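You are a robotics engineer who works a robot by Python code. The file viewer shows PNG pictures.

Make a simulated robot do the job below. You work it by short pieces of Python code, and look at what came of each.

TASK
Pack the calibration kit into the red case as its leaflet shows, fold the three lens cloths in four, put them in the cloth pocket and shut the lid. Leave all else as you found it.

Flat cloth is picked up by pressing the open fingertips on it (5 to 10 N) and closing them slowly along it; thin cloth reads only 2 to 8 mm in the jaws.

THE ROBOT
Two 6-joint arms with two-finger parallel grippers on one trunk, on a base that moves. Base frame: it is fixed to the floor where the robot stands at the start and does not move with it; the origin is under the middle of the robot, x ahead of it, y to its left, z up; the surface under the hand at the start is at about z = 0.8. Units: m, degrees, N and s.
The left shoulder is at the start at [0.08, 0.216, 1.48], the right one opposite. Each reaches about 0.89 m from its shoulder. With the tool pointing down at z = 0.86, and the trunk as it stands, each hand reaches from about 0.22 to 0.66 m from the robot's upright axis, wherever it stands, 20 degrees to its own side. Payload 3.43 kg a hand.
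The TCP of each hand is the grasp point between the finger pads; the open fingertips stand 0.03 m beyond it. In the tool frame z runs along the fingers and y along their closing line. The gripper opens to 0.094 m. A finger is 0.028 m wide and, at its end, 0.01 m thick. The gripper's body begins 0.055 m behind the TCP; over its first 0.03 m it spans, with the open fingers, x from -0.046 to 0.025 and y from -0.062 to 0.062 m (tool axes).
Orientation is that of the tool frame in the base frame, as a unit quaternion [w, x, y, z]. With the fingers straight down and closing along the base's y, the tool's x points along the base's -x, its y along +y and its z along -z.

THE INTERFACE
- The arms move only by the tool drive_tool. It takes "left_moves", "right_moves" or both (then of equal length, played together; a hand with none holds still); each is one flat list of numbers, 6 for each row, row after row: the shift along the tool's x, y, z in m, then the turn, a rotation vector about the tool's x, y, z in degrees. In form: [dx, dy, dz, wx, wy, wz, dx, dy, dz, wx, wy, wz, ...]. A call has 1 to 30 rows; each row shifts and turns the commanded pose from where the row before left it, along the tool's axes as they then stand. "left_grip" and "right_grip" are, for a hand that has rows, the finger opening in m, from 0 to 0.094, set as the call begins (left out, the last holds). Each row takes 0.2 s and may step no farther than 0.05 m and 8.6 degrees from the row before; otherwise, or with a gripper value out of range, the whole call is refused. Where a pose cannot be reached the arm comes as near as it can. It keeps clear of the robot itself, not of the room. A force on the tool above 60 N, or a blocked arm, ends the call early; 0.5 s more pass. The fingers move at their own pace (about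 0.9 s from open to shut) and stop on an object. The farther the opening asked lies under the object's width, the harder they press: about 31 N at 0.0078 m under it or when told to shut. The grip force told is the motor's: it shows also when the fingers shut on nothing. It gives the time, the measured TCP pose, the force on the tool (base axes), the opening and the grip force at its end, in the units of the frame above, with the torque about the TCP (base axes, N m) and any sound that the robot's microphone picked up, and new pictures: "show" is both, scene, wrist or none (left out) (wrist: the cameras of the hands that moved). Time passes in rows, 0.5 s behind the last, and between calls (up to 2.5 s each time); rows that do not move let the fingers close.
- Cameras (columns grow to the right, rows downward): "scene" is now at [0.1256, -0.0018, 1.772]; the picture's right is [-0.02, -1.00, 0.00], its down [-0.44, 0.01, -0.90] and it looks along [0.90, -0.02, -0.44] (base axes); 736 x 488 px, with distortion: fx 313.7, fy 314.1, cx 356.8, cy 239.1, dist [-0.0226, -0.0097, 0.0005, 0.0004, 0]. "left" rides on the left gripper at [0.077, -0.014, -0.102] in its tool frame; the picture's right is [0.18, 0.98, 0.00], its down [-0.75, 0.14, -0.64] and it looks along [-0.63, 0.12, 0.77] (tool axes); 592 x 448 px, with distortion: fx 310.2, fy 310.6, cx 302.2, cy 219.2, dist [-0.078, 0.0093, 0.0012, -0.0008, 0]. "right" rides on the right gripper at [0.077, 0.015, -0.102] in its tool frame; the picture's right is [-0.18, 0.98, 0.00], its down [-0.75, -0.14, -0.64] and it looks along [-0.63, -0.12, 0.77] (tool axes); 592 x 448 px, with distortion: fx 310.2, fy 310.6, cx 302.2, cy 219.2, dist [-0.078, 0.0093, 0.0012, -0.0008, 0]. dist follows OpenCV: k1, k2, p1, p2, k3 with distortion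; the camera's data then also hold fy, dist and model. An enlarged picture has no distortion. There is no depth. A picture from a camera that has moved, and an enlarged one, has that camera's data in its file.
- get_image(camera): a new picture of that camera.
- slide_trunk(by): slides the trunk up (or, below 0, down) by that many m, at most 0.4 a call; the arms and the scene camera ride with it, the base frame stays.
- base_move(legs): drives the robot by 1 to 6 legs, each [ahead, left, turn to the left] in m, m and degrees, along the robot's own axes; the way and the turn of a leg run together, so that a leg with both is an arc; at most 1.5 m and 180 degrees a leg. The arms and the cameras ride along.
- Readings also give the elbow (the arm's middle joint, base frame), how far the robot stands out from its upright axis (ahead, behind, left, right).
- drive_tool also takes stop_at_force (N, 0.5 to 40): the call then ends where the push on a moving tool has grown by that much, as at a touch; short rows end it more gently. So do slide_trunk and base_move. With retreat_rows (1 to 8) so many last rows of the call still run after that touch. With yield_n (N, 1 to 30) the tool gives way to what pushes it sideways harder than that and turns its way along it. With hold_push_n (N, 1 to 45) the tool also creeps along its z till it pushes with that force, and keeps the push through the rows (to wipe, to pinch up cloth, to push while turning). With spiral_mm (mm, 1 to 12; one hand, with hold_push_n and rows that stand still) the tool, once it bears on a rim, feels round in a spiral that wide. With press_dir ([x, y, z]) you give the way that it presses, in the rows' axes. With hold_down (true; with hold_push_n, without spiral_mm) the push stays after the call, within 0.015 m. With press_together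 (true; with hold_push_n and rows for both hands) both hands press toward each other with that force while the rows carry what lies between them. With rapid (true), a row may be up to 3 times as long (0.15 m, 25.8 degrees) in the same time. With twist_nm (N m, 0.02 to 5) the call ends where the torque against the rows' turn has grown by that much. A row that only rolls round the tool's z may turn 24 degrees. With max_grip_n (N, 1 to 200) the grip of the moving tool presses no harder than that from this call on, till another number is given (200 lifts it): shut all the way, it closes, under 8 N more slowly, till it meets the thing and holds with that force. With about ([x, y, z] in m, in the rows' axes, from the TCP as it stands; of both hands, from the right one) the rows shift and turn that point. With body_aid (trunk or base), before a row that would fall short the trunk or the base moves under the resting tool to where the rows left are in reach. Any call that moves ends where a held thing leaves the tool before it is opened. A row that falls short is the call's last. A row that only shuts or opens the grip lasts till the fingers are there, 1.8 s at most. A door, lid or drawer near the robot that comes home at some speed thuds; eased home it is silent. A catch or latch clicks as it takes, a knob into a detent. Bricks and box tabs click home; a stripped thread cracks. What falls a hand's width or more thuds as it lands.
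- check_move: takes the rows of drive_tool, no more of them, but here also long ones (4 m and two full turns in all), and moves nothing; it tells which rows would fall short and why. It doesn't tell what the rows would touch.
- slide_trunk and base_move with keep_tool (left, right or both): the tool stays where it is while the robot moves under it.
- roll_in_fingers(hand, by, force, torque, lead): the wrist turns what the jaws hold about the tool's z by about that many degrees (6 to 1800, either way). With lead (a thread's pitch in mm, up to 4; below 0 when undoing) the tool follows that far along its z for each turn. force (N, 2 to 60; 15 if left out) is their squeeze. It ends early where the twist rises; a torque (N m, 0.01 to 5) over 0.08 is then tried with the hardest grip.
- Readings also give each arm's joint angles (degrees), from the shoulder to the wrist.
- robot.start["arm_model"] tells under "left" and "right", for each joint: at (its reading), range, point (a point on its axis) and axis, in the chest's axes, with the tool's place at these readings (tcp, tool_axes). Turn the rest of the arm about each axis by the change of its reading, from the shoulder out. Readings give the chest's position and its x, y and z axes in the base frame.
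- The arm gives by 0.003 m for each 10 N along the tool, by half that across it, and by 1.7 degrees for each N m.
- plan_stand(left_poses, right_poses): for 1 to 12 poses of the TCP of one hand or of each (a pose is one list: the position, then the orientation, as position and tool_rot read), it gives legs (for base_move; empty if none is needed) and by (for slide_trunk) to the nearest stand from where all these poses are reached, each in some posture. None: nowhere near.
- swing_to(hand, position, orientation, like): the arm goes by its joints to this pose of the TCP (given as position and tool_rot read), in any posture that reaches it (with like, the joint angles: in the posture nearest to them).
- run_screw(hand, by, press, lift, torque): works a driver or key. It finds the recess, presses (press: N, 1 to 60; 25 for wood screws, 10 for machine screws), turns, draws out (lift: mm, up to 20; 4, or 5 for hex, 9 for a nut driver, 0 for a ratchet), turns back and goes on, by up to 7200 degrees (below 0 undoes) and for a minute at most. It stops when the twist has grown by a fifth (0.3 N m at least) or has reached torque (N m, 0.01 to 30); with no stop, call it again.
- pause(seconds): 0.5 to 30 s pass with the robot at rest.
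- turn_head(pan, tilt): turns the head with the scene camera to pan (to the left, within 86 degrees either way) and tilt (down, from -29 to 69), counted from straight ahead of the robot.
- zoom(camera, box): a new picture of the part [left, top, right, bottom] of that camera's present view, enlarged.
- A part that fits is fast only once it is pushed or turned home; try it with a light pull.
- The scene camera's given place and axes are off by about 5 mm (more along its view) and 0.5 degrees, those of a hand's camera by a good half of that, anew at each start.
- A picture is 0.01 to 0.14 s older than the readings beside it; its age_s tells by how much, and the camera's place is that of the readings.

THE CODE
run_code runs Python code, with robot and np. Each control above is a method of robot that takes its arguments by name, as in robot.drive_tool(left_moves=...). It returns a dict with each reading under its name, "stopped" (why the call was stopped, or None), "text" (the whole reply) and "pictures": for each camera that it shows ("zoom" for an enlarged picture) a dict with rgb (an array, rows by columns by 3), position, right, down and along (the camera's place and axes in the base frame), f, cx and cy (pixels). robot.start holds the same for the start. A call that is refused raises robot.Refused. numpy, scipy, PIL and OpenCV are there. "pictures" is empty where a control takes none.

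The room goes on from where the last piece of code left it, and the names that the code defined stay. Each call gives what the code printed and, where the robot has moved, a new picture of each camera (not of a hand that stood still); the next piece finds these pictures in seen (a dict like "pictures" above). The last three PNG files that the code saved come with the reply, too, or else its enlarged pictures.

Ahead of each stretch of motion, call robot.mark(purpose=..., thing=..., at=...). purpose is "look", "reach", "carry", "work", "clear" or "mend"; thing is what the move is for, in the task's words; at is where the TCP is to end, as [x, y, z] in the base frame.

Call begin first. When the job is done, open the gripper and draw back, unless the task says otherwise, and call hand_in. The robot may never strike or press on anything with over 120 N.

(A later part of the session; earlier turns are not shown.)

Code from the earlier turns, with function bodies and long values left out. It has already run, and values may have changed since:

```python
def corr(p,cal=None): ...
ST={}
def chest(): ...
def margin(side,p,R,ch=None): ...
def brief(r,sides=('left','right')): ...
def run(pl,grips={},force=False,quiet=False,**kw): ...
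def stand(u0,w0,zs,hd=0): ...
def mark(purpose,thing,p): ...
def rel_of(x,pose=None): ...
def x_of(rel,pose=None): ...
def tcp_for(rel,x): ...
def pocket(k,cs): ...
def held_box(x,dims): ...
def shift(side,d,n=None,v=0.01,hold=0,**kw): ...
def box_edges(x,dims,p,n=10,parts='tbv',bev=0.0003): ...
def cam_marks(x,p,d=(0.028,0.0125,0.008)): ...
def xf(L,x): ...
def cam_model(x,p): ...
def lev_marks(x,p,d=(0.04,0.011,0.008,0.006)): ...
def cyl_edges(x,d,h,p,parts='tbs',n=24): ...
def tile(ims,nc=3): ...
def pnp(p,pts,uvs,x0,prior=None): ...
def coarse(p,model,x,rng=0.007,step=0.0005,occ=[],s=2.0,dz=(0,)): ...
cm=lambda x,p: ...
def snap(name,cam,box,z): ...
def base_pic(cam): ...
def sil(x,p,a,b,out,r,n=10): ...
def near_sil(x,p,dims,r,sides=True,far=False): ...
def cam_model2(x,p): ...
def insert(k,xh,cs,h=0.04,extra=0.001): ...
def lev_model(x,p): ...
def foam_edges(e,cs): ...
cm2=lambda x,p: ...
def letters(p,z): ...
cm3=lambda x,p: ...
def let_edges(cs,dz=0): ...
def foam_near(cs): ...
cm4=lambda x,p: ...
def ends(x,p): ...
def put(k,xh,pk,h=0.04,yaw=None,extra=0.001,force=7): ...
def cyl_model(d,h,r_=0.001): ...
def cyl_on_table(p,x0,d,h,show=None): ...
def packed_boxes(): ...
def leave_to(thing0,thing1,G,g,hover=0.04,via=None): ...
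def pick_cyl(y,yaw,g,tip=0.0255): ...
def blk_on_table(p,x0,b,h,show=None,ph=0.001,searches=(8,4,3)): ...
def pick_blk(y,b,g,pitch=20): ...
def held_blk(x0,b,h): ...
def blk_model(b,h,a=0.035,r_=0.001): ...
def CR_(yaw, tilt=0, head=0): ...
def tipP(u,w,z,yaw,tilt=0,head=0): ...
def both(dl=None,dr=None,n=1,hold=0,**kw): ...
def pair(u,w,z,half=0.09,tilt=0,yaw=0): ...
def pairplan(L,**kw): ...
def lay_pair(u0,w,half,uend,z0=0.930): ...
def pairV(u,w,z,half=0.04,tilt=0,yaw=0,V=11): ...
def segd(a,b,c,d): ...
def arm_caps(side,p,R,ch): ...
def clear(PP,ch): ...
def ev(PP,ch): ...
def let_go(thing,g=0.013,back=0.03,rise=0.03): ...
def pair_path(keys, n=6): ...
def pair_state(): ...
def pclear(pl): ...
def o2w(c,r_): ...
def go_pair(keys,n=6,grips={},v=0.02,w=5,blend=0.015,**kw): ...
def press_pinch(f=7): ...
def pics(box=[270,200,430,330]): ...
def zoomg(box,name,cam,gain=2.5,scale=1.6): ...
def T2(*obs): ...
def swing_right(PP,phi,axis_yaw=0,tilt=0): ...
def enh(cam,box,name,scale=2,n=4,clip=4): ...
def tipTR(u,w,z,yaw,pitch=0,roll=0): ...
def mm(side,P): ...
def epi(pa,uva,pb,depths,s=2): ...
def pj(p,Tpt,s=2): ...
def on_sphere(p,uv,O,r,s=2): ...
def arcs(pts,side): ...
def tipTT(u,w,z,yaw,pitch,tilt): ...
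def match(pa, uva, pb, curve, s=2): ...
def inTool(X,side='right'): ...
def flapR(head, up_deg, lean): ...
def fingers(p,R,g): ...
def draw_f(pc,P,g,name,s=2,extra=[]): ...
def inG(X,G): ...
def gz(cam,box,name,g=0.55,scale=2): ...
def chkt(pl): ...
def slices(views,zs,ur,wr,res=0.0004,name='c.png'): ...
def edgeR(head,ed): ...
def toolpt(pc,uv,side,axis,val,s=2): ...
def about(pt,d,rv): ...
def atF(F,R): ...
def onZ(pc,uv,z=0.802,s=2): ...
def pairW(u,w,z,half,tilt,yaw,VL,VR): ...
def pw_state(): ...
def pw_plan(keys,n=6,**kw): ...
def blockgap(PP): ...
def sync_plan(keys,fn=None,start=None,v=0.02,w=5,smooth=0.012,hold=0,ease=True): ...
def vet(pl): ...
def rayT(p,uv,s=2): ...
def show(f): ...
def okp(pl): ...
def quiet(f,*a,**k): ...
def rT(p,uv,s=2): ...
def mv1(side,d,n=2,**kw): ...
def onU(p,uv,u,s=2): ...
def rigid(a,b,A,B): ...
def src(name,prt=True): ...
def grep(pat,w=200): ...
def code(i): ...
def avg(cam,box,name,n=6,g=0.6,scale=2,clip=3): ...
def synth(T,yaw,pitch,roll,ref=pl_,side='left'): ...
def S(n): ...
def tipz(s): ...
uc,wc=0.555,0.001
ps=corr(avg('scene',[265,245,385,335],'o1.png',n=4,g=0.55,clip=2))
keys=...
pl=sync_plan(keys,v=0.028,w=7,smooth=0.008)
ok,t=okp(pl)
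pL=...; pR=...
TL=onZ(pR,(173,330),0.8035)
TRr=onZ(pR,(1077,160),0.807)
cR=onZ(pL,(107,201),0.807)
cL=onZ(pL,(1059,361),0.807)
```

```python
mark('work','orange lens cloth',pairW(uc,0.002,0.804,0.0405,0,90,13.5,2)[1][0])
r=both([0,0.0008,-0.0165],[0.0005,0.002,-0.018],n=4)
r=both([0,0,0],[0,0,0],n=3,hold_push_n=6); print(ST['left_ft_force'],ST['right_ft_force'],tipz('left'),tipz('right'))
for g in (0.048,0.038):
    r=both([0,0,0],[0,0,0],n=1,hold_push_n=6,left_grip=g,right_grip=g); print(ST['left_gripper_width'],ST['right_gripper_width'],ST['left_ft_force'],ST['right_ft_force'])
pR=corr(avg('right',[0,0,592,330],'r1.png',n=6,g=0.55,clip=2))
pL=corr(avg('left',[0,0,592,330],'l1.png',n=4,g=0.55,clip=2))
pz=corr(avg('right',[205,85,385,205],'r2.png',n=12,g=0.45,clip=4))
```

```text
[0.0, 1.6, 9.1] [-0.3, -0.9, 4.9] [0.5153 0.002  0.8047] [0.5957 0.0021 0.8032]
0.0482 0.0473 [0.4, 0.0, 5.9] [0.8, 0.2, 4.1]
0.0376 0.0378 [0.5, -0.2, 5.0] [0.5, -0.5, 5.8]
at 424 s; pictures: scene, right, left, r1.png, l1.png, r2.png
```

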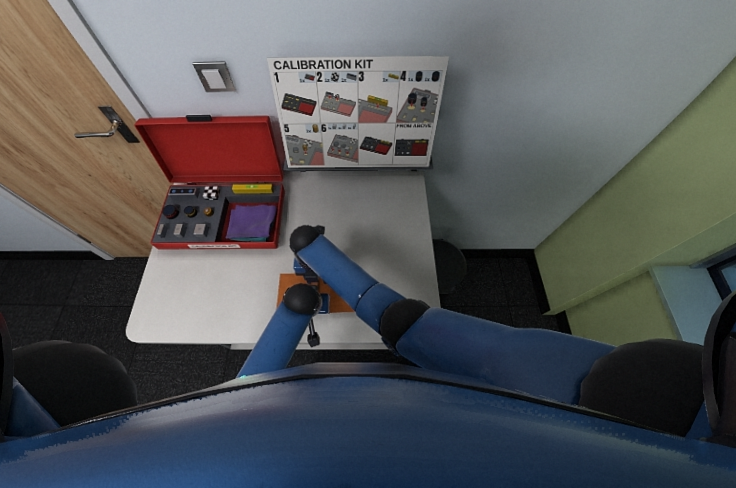

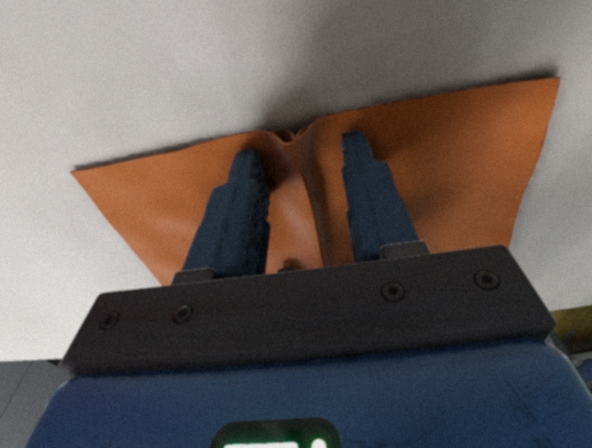

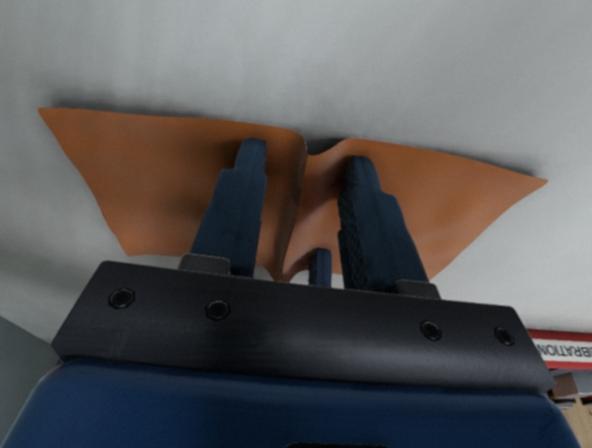

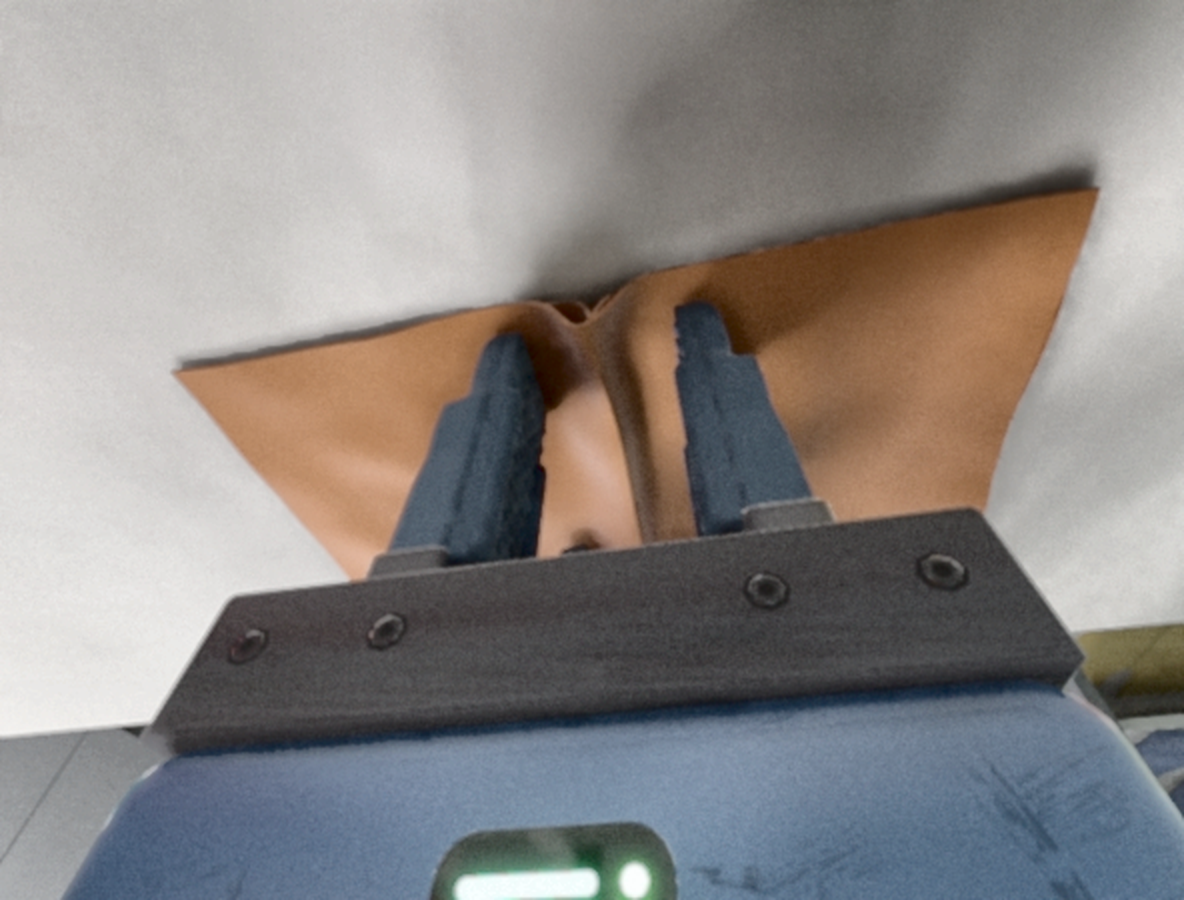

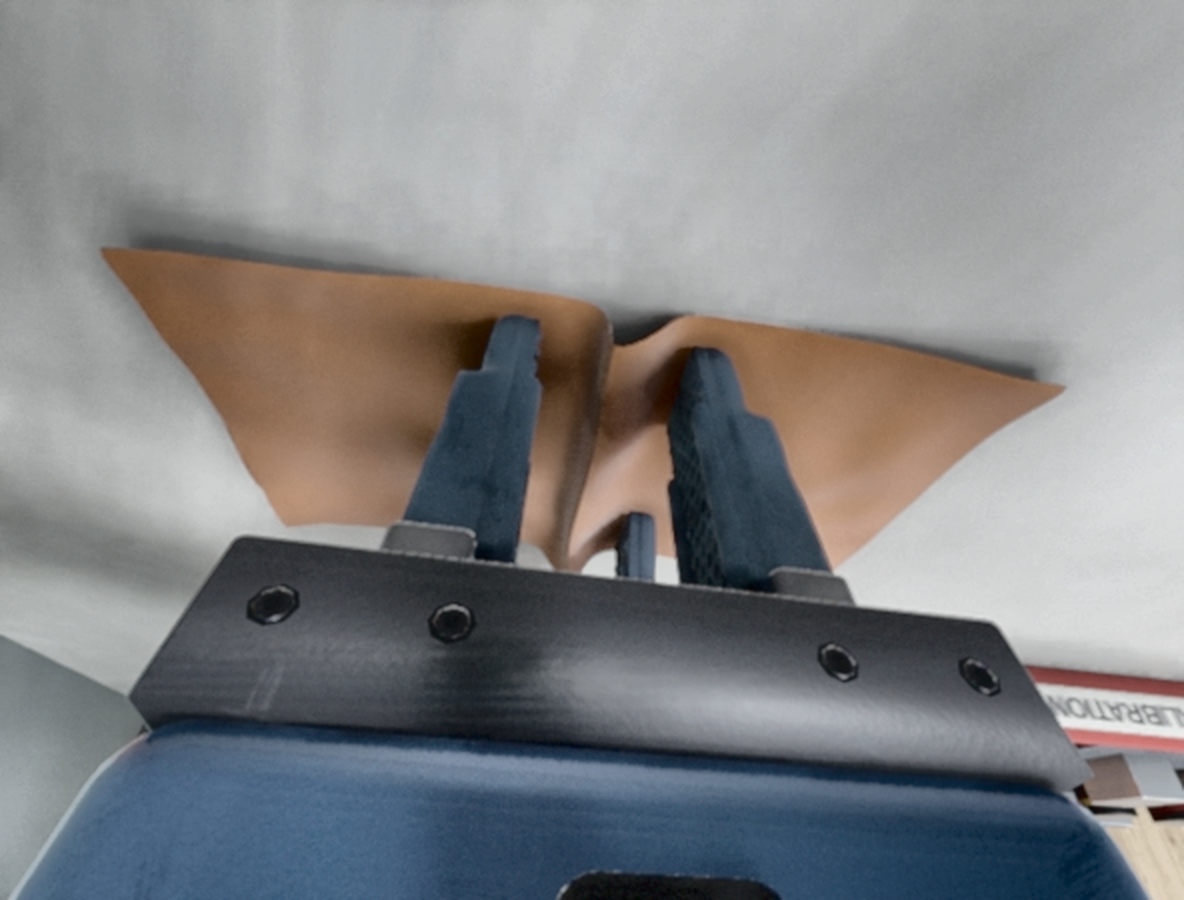

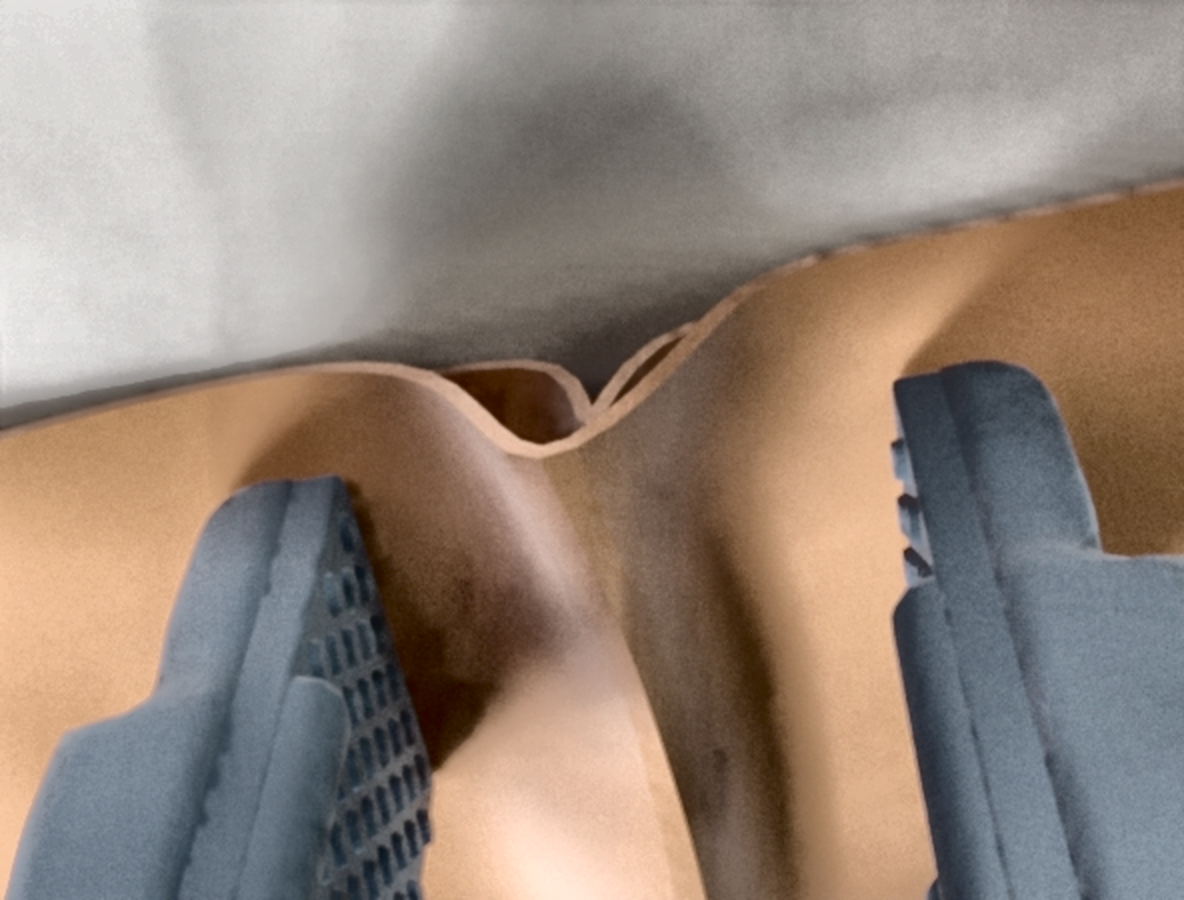

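```python
r=both([0,0,0],[0,0,0],n=1,hold_push_n=6,left_grip=0.022,right_grip=0.022); print(ST['left_gripper_width'],ST['right_gripper_width'])
r=both([0,0,0],[0,0,0],n=3,hold_push_n=6,left_grip=0.0,right_grip=0.0,max_grip_n=25); brief(r)
pR=corr(avg('right',[0,0,592,330],'r1.png',n=6,g=0.55,clip=2))
pL=corr(avg('left',[0,0,592,330],'l1.png',n=4,g=0.55,clip=2))
pz=corr(avg('right',[235,100,365,198],'r2.png',n=12,g=0.45,clip=4))
```

```text
0.0218 0.0222
t 427.0 stopped: None
left T [0.5088 0.0017 0.834 ] yaw -0.2 pitch 13.5 roll 0.0 F [0.0, 0.3, 5.7] Tq [0.19, 0.13, -0.07] w 0.0042 gf 31.3 q [-23.9, -18.7, 0.0, 104.3, -5.6, -73.3, 24.7]
right T [0.5969 0.0025 0.833 ] yaw 179.9 pitch 2.0 roll 0.0 F [0.6, -0.3, 5.9] Tq [-0.03, 0.11, 0.0] w 0.0035 gf 30.9 q [-43.5, 24.9, 0.0, 53.7, 1.4, -80.1, -136.6]
base [0.131, -0.1553, -14.9] chest [0.1317, -0.1582, 1.4494] out [0.54, 0.38, 0.35, 0.35]
  > left joints allow a turn about the tool's z of: [170.0, -140.0]
  > right joints allow a turn about the tool's z of: [300.0, -30.0]
at 427 s; pictures: scene, right, left, r1.png, l1.png, r2.png
```

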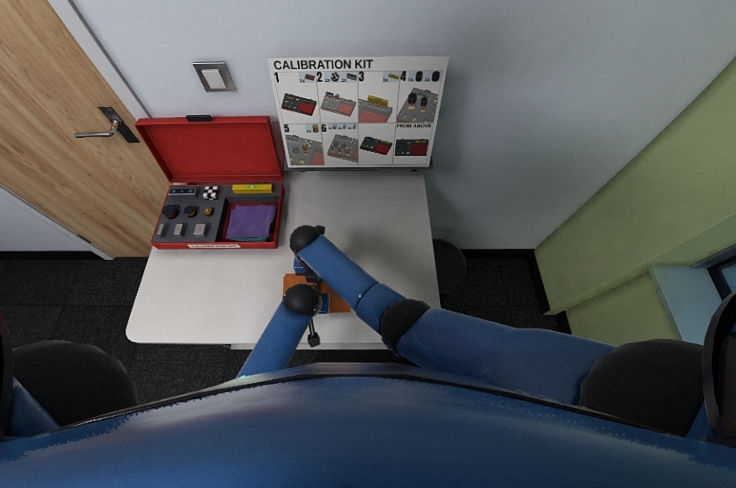

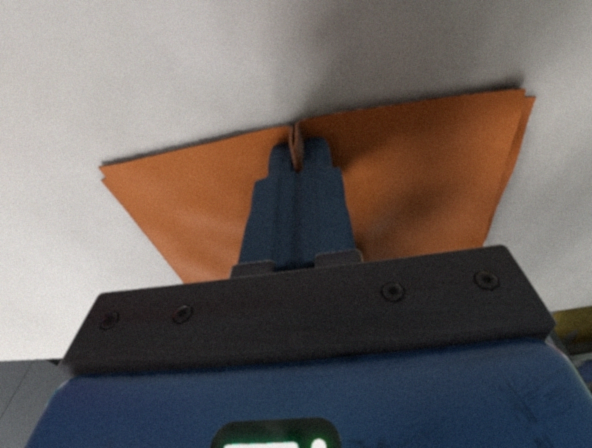

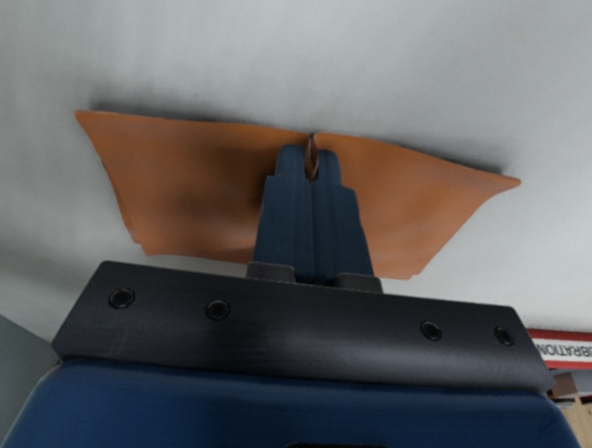

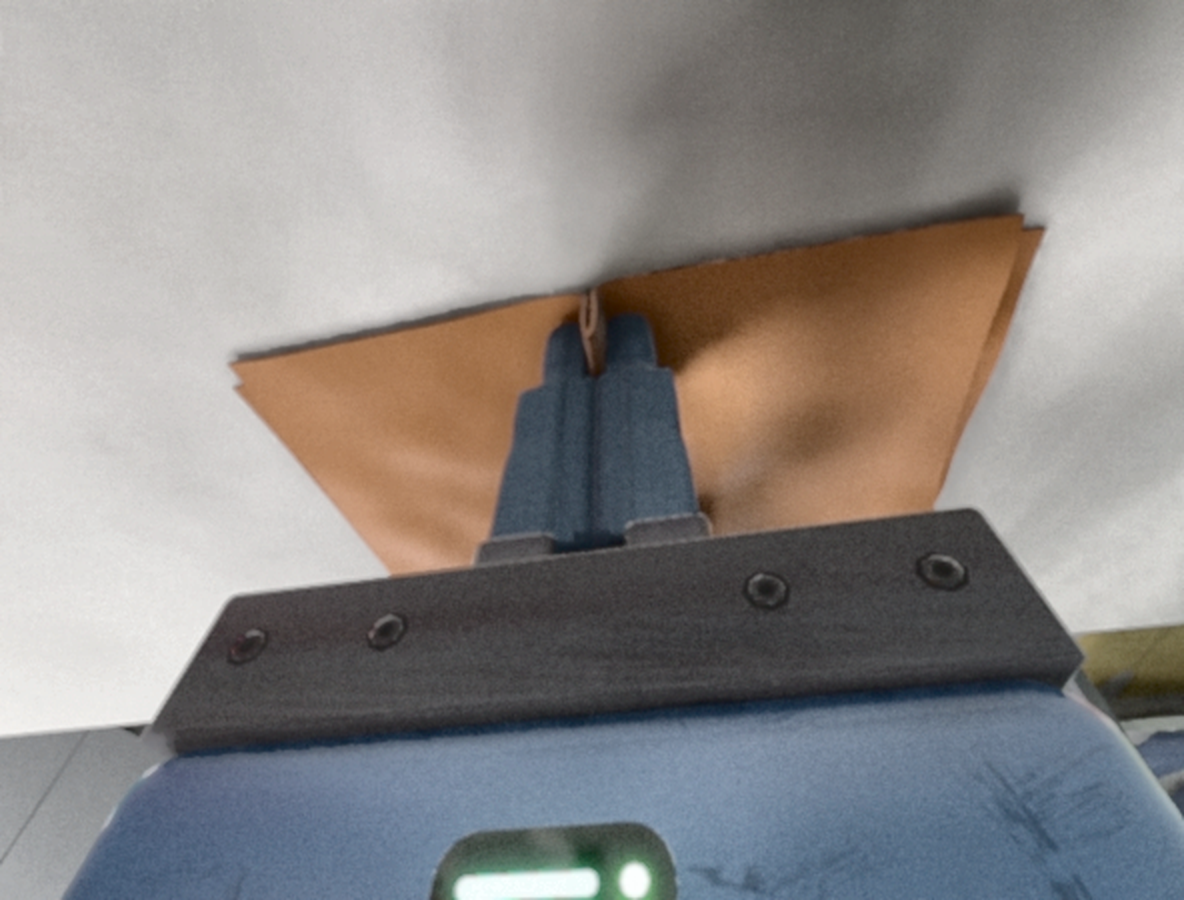

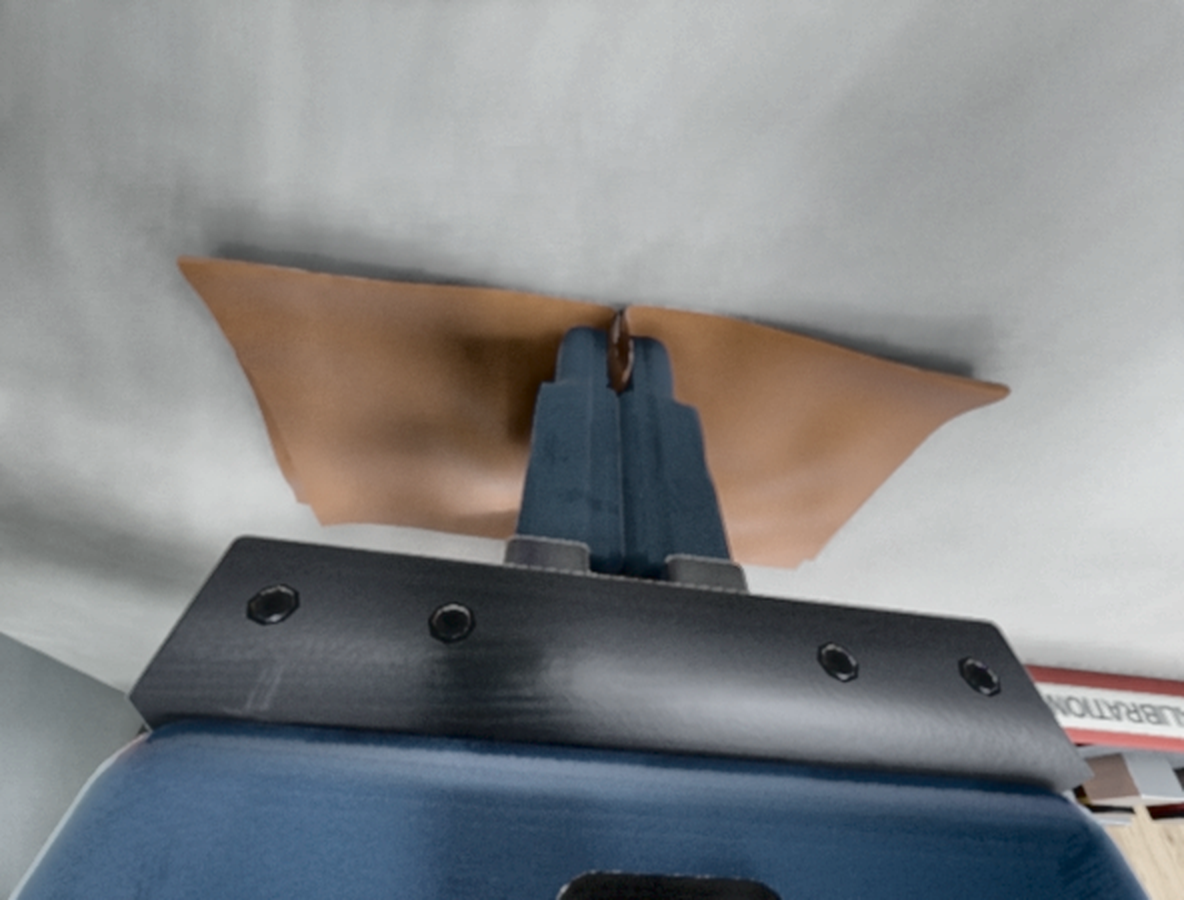

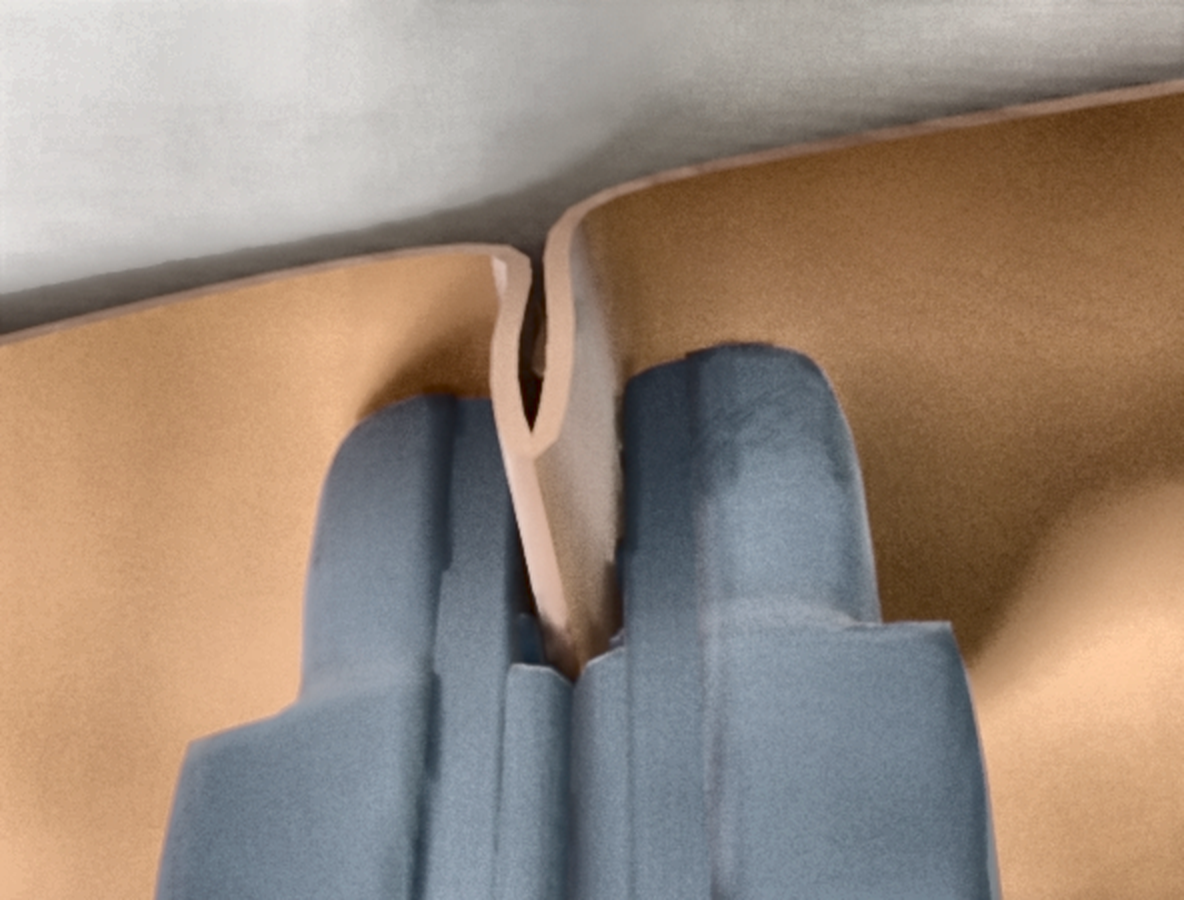

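```python
for n,uv in [('TL',(230,365)),('BL',(235,388)),('TR',(1023,213)),('BR',(1045,228))]: print(n,onZ(pR,uv,0.804))
for n,uv in [('cR',(178,259)),('cL',(1010,390))]: print(n,onZ(pL,uv,0.808))
print(np.round(pw_state(),4))
pa=corr(avg('scene',[170,105,230,145],'o1.png',n=8,g=0.5,clip=0))
pb=corr(avg('scene',[125,105,305,255],'o2.png',n=8,g=0.6,clip=0))
```

```text
TL [0.616 0.103 0.804]
BL [0.6089 0.1063 0.804 ]
TR [ 0.619  -0.0964  0.804 ]
BR [ 0.6146 -0.1024  0.804 ]
cR [ 0.4967 -0.0991  0.808 ]
cL [0.4946 0.1042 0.808 ]
[ 0.5558  0.0022  0.8039  0.04   -0.0234 90.6644 13.4384  1.8677]
at 427 s; pictures: o1.png, o2.png
```

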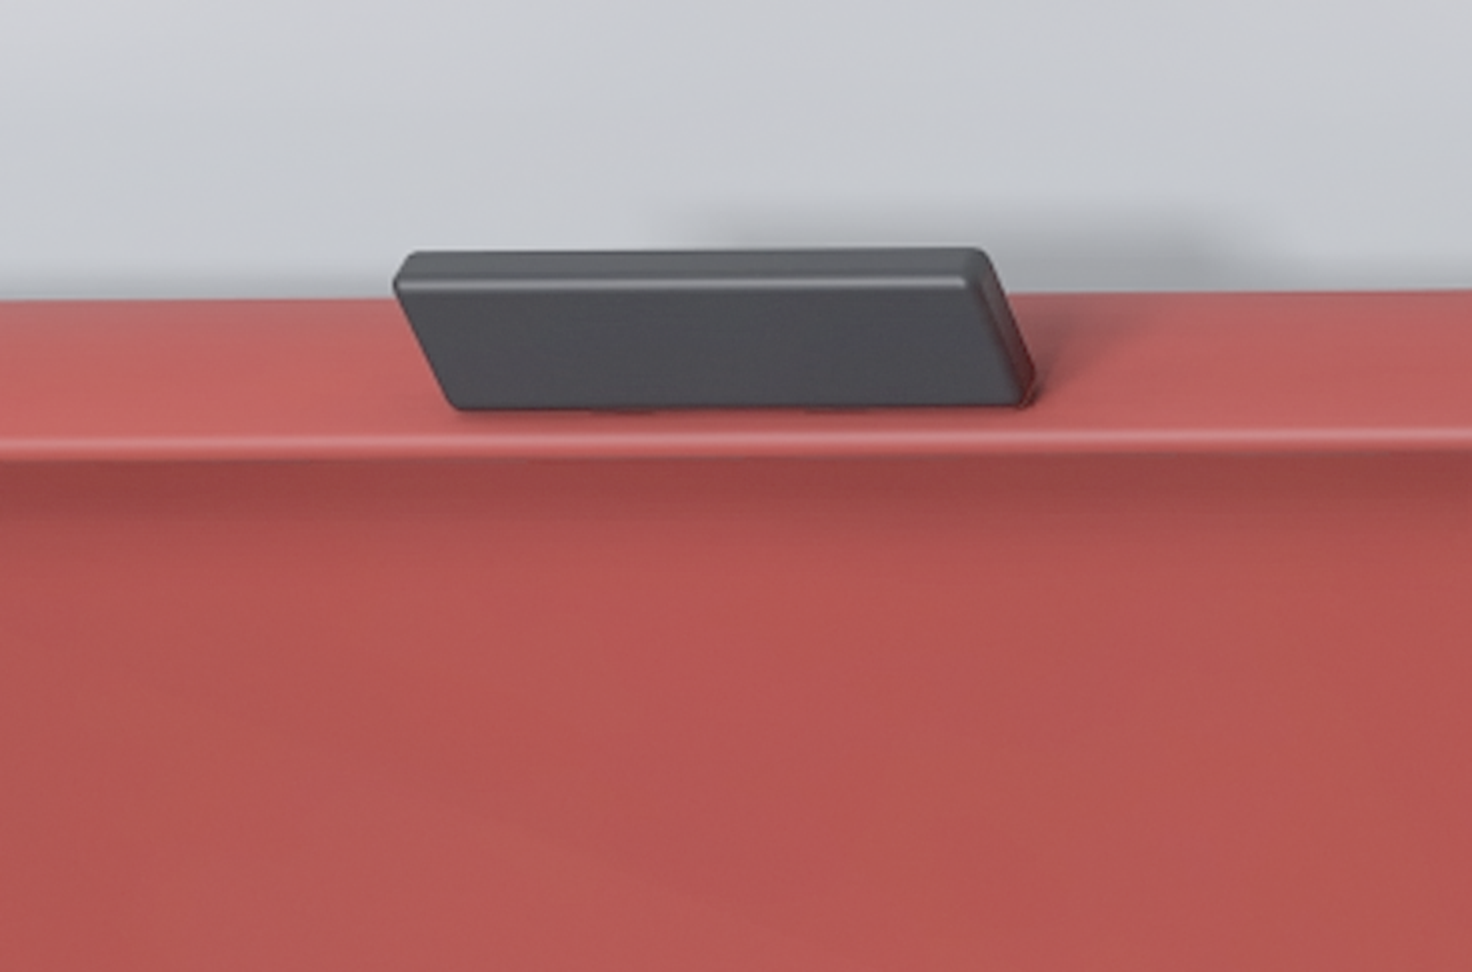

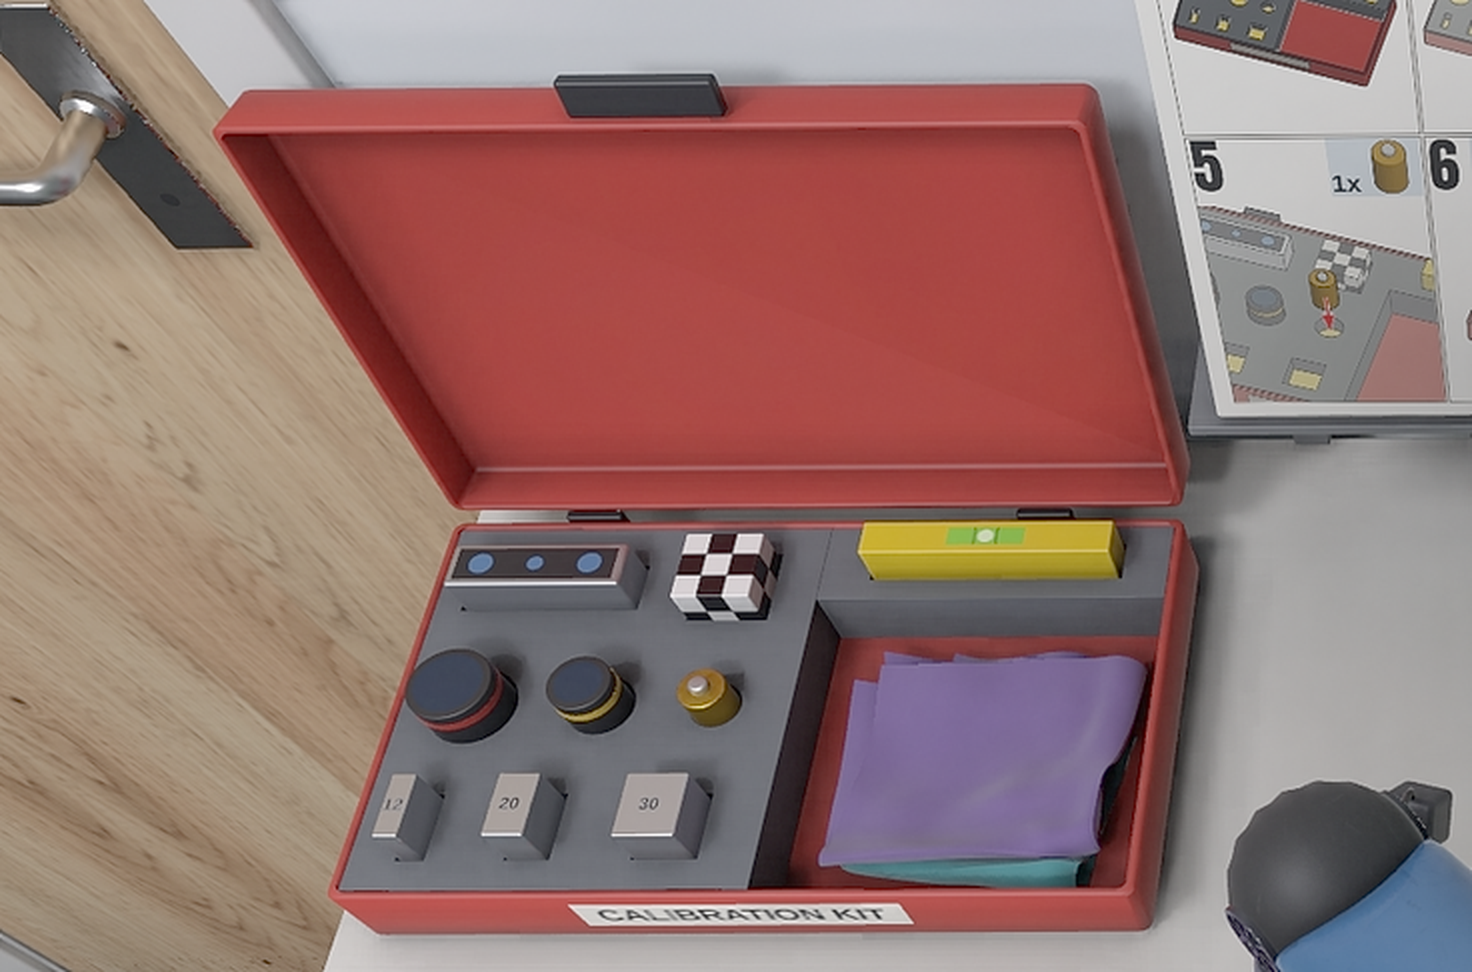

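```python
S('stand');S('margin');S('base_leg');S('onU')
for n,uv in [('tabTL front',(395,287)),('tabTR front',(972,283)),('tabTR back',(988,250)),('tab BR front',(1022,405)),('tab BL',(455,408)),('rim',(740,440)),('back edge',(1200,291))]:
    print(n,[onU(pa,uv,u) for u in (0.975,)])
```

```text
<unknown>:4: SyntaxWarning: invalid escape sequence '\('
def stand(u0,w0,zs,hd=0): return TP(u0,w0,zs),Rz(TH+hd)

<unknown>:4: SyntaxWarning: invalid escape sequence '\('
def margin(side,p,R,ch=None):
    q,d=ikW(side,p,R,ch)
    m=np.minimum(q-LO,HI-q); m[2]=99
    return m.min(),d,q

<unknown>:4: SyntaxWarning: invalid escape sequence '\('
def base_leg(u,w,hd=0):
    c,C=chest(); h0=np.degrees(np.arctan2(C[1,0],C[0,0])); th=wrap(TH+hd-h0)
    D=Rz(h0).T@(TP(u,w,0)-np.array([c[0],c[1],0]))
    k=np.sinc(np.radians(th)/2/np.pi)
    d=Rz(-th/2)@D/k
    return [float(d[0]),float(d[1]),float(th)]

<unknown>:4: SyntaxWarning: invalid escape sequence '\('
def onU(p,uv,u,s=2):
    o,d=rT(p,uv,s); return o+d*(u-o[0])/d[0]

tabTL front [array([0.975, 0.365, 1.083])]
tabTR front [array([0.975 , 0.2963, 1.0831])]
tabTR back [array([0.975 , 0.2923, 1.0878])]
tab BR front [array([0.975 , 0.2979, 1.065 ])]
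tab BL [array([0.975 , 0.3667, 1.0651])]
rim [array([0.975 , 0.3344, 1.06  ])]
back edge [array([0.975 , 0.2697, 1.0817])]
at 427 s; pictures: none, as the robot has not moved
```

```python
w=0.229
layK=[(0.835,w,0.965,0.04,20,0,13.5,2),(0.88,w,0.965,0.04,23,0,13.5,2),(0.868,w,0.92,0.04,23,0,13.5,2),(0.80,w,0.885,0.04,27,0,13.5,2),(0.755,w,0.84,0.04,33,0,13.5,2),(0.725,w,0.90,0.045,28,0,13.5,2)]
Hu,Hz=0.928,0.847
def lidtip(th,al,R=0.229,t=0.008):
    a=np.radians(th); u=Hu-R*np.cos(a)+t*np.sin(a); z=Hz+R*np.sin(a)+t*np.cos(a)
    return tipP(u,0.331,z,-90,al)
arc=[(101,25),(80,28),(60,35),(40,48),(20,56),(0,60)]
for u0 in (0.169,0.205):
  for w0 in (0.14,0.18,0.226):
    for zs in (1.449,1.40,1.35):
        c=stand(u0,w0,zs)
        ms=[margin('left',*lidtip(*a),c) for a in arc]
        print(u0,w0,zs,'lay',[ev(pairW(*k),c) for k in layK],'| lid',['%.0f/%.2f/q5 %.0f q6 %.0f'%(m[0],m[1],m[2][4],m[2][5]) for m in (ms[0],ms[2],ms[-1])])
```

```text
0.169 0.14 1.449 lay ['32/0.63/31', '39/0.65/31', '38/0.66/31', '49/0.62/31', '60/0.62/31', '42/0.56/41'] | lid ['40/0.65/q5 -1 q6 -75', '30/0.48/q5 -2 q6 -85', '52/0.54/q5 -18 q6 -16']
0.169 0.14 1.4 lay ['24/0.61/31', '31/0.64/31', '37/0.64/31', '41/0.60/31', '51/0.58/31', '34/0.53/41'] | lid ['32/0.64/q5 -1 q6 -83', '22/0.47/q5 -2 q6 -93', '47/0.49/q5 -12 q6 -25']
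0.169 0.14 1.35 lay ['17/0.59/31', '24/0.62/31', '29/0.62/31', '32/0.57/31', '43/0.55/31', '26/0.51/41'] | lid ['26/0.64/q5 -1 q6 -89', '14/0.45/q5 -2 q6 -101', '37/0.45/q5 -9 q6 -33']
0.169 0.18 1.449 lay ['33/0.61/31', '41/0.64/31', '47/0.65/31', '50/0.61/31', '60/0.60/31', '42/0.54/41'] | lid ['40/0.66/q5 -3 q6 -75', '30/0.49/q5 -5 q6 -85', '53/0.54/q5 -39 q6 -21']
0.169 0.18 1.4 lay ['25/0.59/31', '33/0.62/31', '38/0.63/31', '41/0.58/31', '51/0.57/31', '34/0.51/41'] | lid ['33/0.65/q5 -2 q6 -82', '22/0.47/q5 -5 q6 -93', '48/0.50/q5 -28 q6 -28']
0.169 0.18 1.35 lay ['18/0.57/31', '25/0.61/31', '30/0.61/31', '33/0.56/31', '42/0.54/31', '26/0.49/41'] | lid ['27/0.64/q5 -2 q6 -88', '14/0.45/q5 -5 q6 -101', '38/0.46/q5 -22 q6 -36']
0.169 0.226 1.449 lay ['33/0.60/31', '41/0.63/31', '47/0.64/31', '49/0.59/31', '60/0.58/31', '42/0.53/41'] | lid ['39/0.66/q5 -4 q6 -73', '30/0.50/q5 -8 q6 -85', '56/0.55/q5 -51 q6 -27']
0.169 0.226 1.4 lay ['25/0.58/31', '33/0.61/31', '38/0.61/31', '40/0.57/31', '51/0.55/31', '34/0.50/41'] | lid ['34/0.65/q5 -4 q6 -81', '22/0.48/q5 -8 q6 -93', '50/0.51/q5 -40 q6 -34']
0.169 0.226 1.35 lay ['17/0.56/31', '25/0.59/31', '30/0.59/31', '32/0.54/31', '43/0.52/31', '25/0.47/41'] | lid ['28/0.64/q5 -4 q6 -87', '15/0.46/q5 -8 q6 -100', '40/0.46/q5 -33 q6 -41']
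0.205 0.14 1.449 lay ['29/0.60/31', '35/0.63/31', '42/0.64/31', '47/0.60/31', '57/0.59/31', '40/0.54/41'] | lid ['32/0.62/q5 -1 q6 -83', '28/0.45/q5 -2 q6 -87', '47/0.52/q5 -22 q6 -15']
0.205 0.14 1.4 lay ['21/0.58/31', '27/0.61/31', '33/0.61/31', '39/0.57/31', '49/0.56/31', '32/0.51/41'] | lid ['25/0.61/q5 -1 q6 -90', '19/0.43/q5 -2 q6 -96', '43/0.48/q5 -15 q6 -24']
0.205 0.14 1.35 lay ['13/0.56/31', '20/0.59/31', '25/0.59/31', '30/0.55/31', '40/0.53/31', '24/0.48/41'] | lid ['19/0.60/q5 -1 q6 -96', '11/0.42/q5 -2 q6 -104', '33/0.43/q5 -11 q6 -32']
0.205 0.18 1.449 lay ['30/0.58/31', '36/0.61/31', '43/0.62/31', '47/0.58/31', '57/0.58/31', '40/0.52/41'] | lid ['32/0.62/q5 -3 q6 -83', '28/0.46/q5 -5 q6 -87', '48/0.53/q5 -44 q6 -21']
0.205 0.18 1.4 lay ['22/0.56/31', '29/0.59/31', '35/0.60/31', '38/0.55/31', '49/0.54/31', '32/0.49/41'] | lid ['26/0.61/q5 -3 q6 -89', '19/0.44/q5 -5 q6 -96', '44/0.48/q5 -33 q6 -28']
0.205 0.18 1.35 lay ['14/0.54/31', '21/0.57/31', '27/0.58/31', '30/0.53/31', '40/0.51/31', '23/0.46/41'] | lid ['19/0.60/q5 -3 q6 -96', '11/0.42/q5 -5 q6 -104', '34/0.44/q5 -26 q6 -36']
0.205 0.226 1.449 lay ['29/0.57/31', '36/0.60/31', '42/0.61/31', '46/0.57/31', '58/0.56/31', '41/0.50/41'] | lid ['33/0.63/q5 -4 q6 -82', '27/0.46/q5 -9 q6 -88', '51/0.53/q5 -55 q6 -30']
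0.205 0.226 1.4 lay ['21/0.54/31', '28/0.58/31', '34/0.58/31', '38/0.54/31', '49/0.53/31', '32/0.47/41'] | lid ['26/0.62/q5 -4 q6 -89', '19/0.45/q5 -9 q6 -96', '46/0.49/q5 -44 q6 -35']
0.205 0.226 1.35 lay ['13/0.53/31', '20/0.56/31', '26/0.56/31', '29/0.51/31', '41/0.49/31', '24/0.44/41'] | lid ['20/0.61/q5 -4 q6 -95', '11/0.43/q5 -9 q6 -104', '36/0.45/q5 -37 q6 -42']
at 427 s; pictures: none, as the robot has not moved
```

```python
ch=chest()
carry=[(0.556,0.002,0.85,0.04,0,90.3,13.5,2),(0.556,0.002,0.905,0.04,0,90,13.5,2),(0.575,0.0,0.952,0.04,0,76,13.5,2),(0.62,-0.02,0.976,0.04,3,52,13.5,2),(0.74,-0.05,0.985,0.04,12,15,13.5,2),(0.824,-0.058,0.985,0.04,19,0,13.5,2)]
pl=sync_plan(carry,v=0.021,w=5.5)
vet(pl); ok,t=okp(pl)
if ok:
    mark('carry','orange lens cloth',pairW(0.755,0.229,0.84,0.04,33,0,13.5,2)[1][0])
    r=run(pl)
    pR=corr(avg('right',[170,0,450,212],'r1.png',n=4,g=0.55,clip=2))
    pL=corr(avg('left',[170,0,450,212],'l1.png',n=4,g=0.55,clip=2))
```

```text
arm clearance 0.011 wr-fo row 4
left 25 rows; min margin 10.2 at 12 [ -13.   -5.    0.  123.    3. -105.  -26.] max stretch 0.564 end [ -7.  26.   0.  82.  11. -87. -84.]
right 25 rows; min margin 6.6 at 11 [ -35.   23.    0.   87.    3. -108. -110.] max stretch 0.634 end [-25.  34.   0.  70.  -6. -85. -66.]
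every row is in reach
block gap 16
left 25 rows; min margin 10.2 at 12 [ -13.   -5.    0.  123.    3. -105.  -26.] max stretch 0.564 end [ -7.  26.   0.  82.  11. -87. -84.]
right 25 rows; min margin 6.6 at 11 [ -35.   23.    0.   87.    3. -108. -110.] max stretch 0.634 end [-25.  34.   0.  70.  -6. -85. -66.]
t 432.5 stopped: None
left T [ 0.8152 -0.0094  1.0089] yaw -89.7 pitch 13.0 roll 19.0 F [-0.3, -3.1, 1.1] Tq [0.1, 0.29, -0.05] w 0.0042 gf 30.8 q [-6.6, 25.6, 0.0, 81.6, 11.4, -86.8, -83.9]
right T [ 0.815  -0.0982  1.0097] yaw 90.3 pitch 1.4 roll -18.9 F [0.7, 2.4, -1.8] Tq [0.1, 0.07, 0.14] w 0.0035 gf 31.3 q [-24.8, 33.9, 0.0, 69.0, -6.4, -85.0, -66.2]
base [0.131, -0.1553, -14.9] chest [0.1329, -0.1583, 1.4494] out [0.68, 0.38, 0.35, 0.35]
  > left joints allow a turn about the tool's z of: [80.0, -140.0]
  > right joints allow a turn about the tool's z of: [230.0, -100.0]
at 433 s; pictures: scene, right, left, r1.png, l1.png
```

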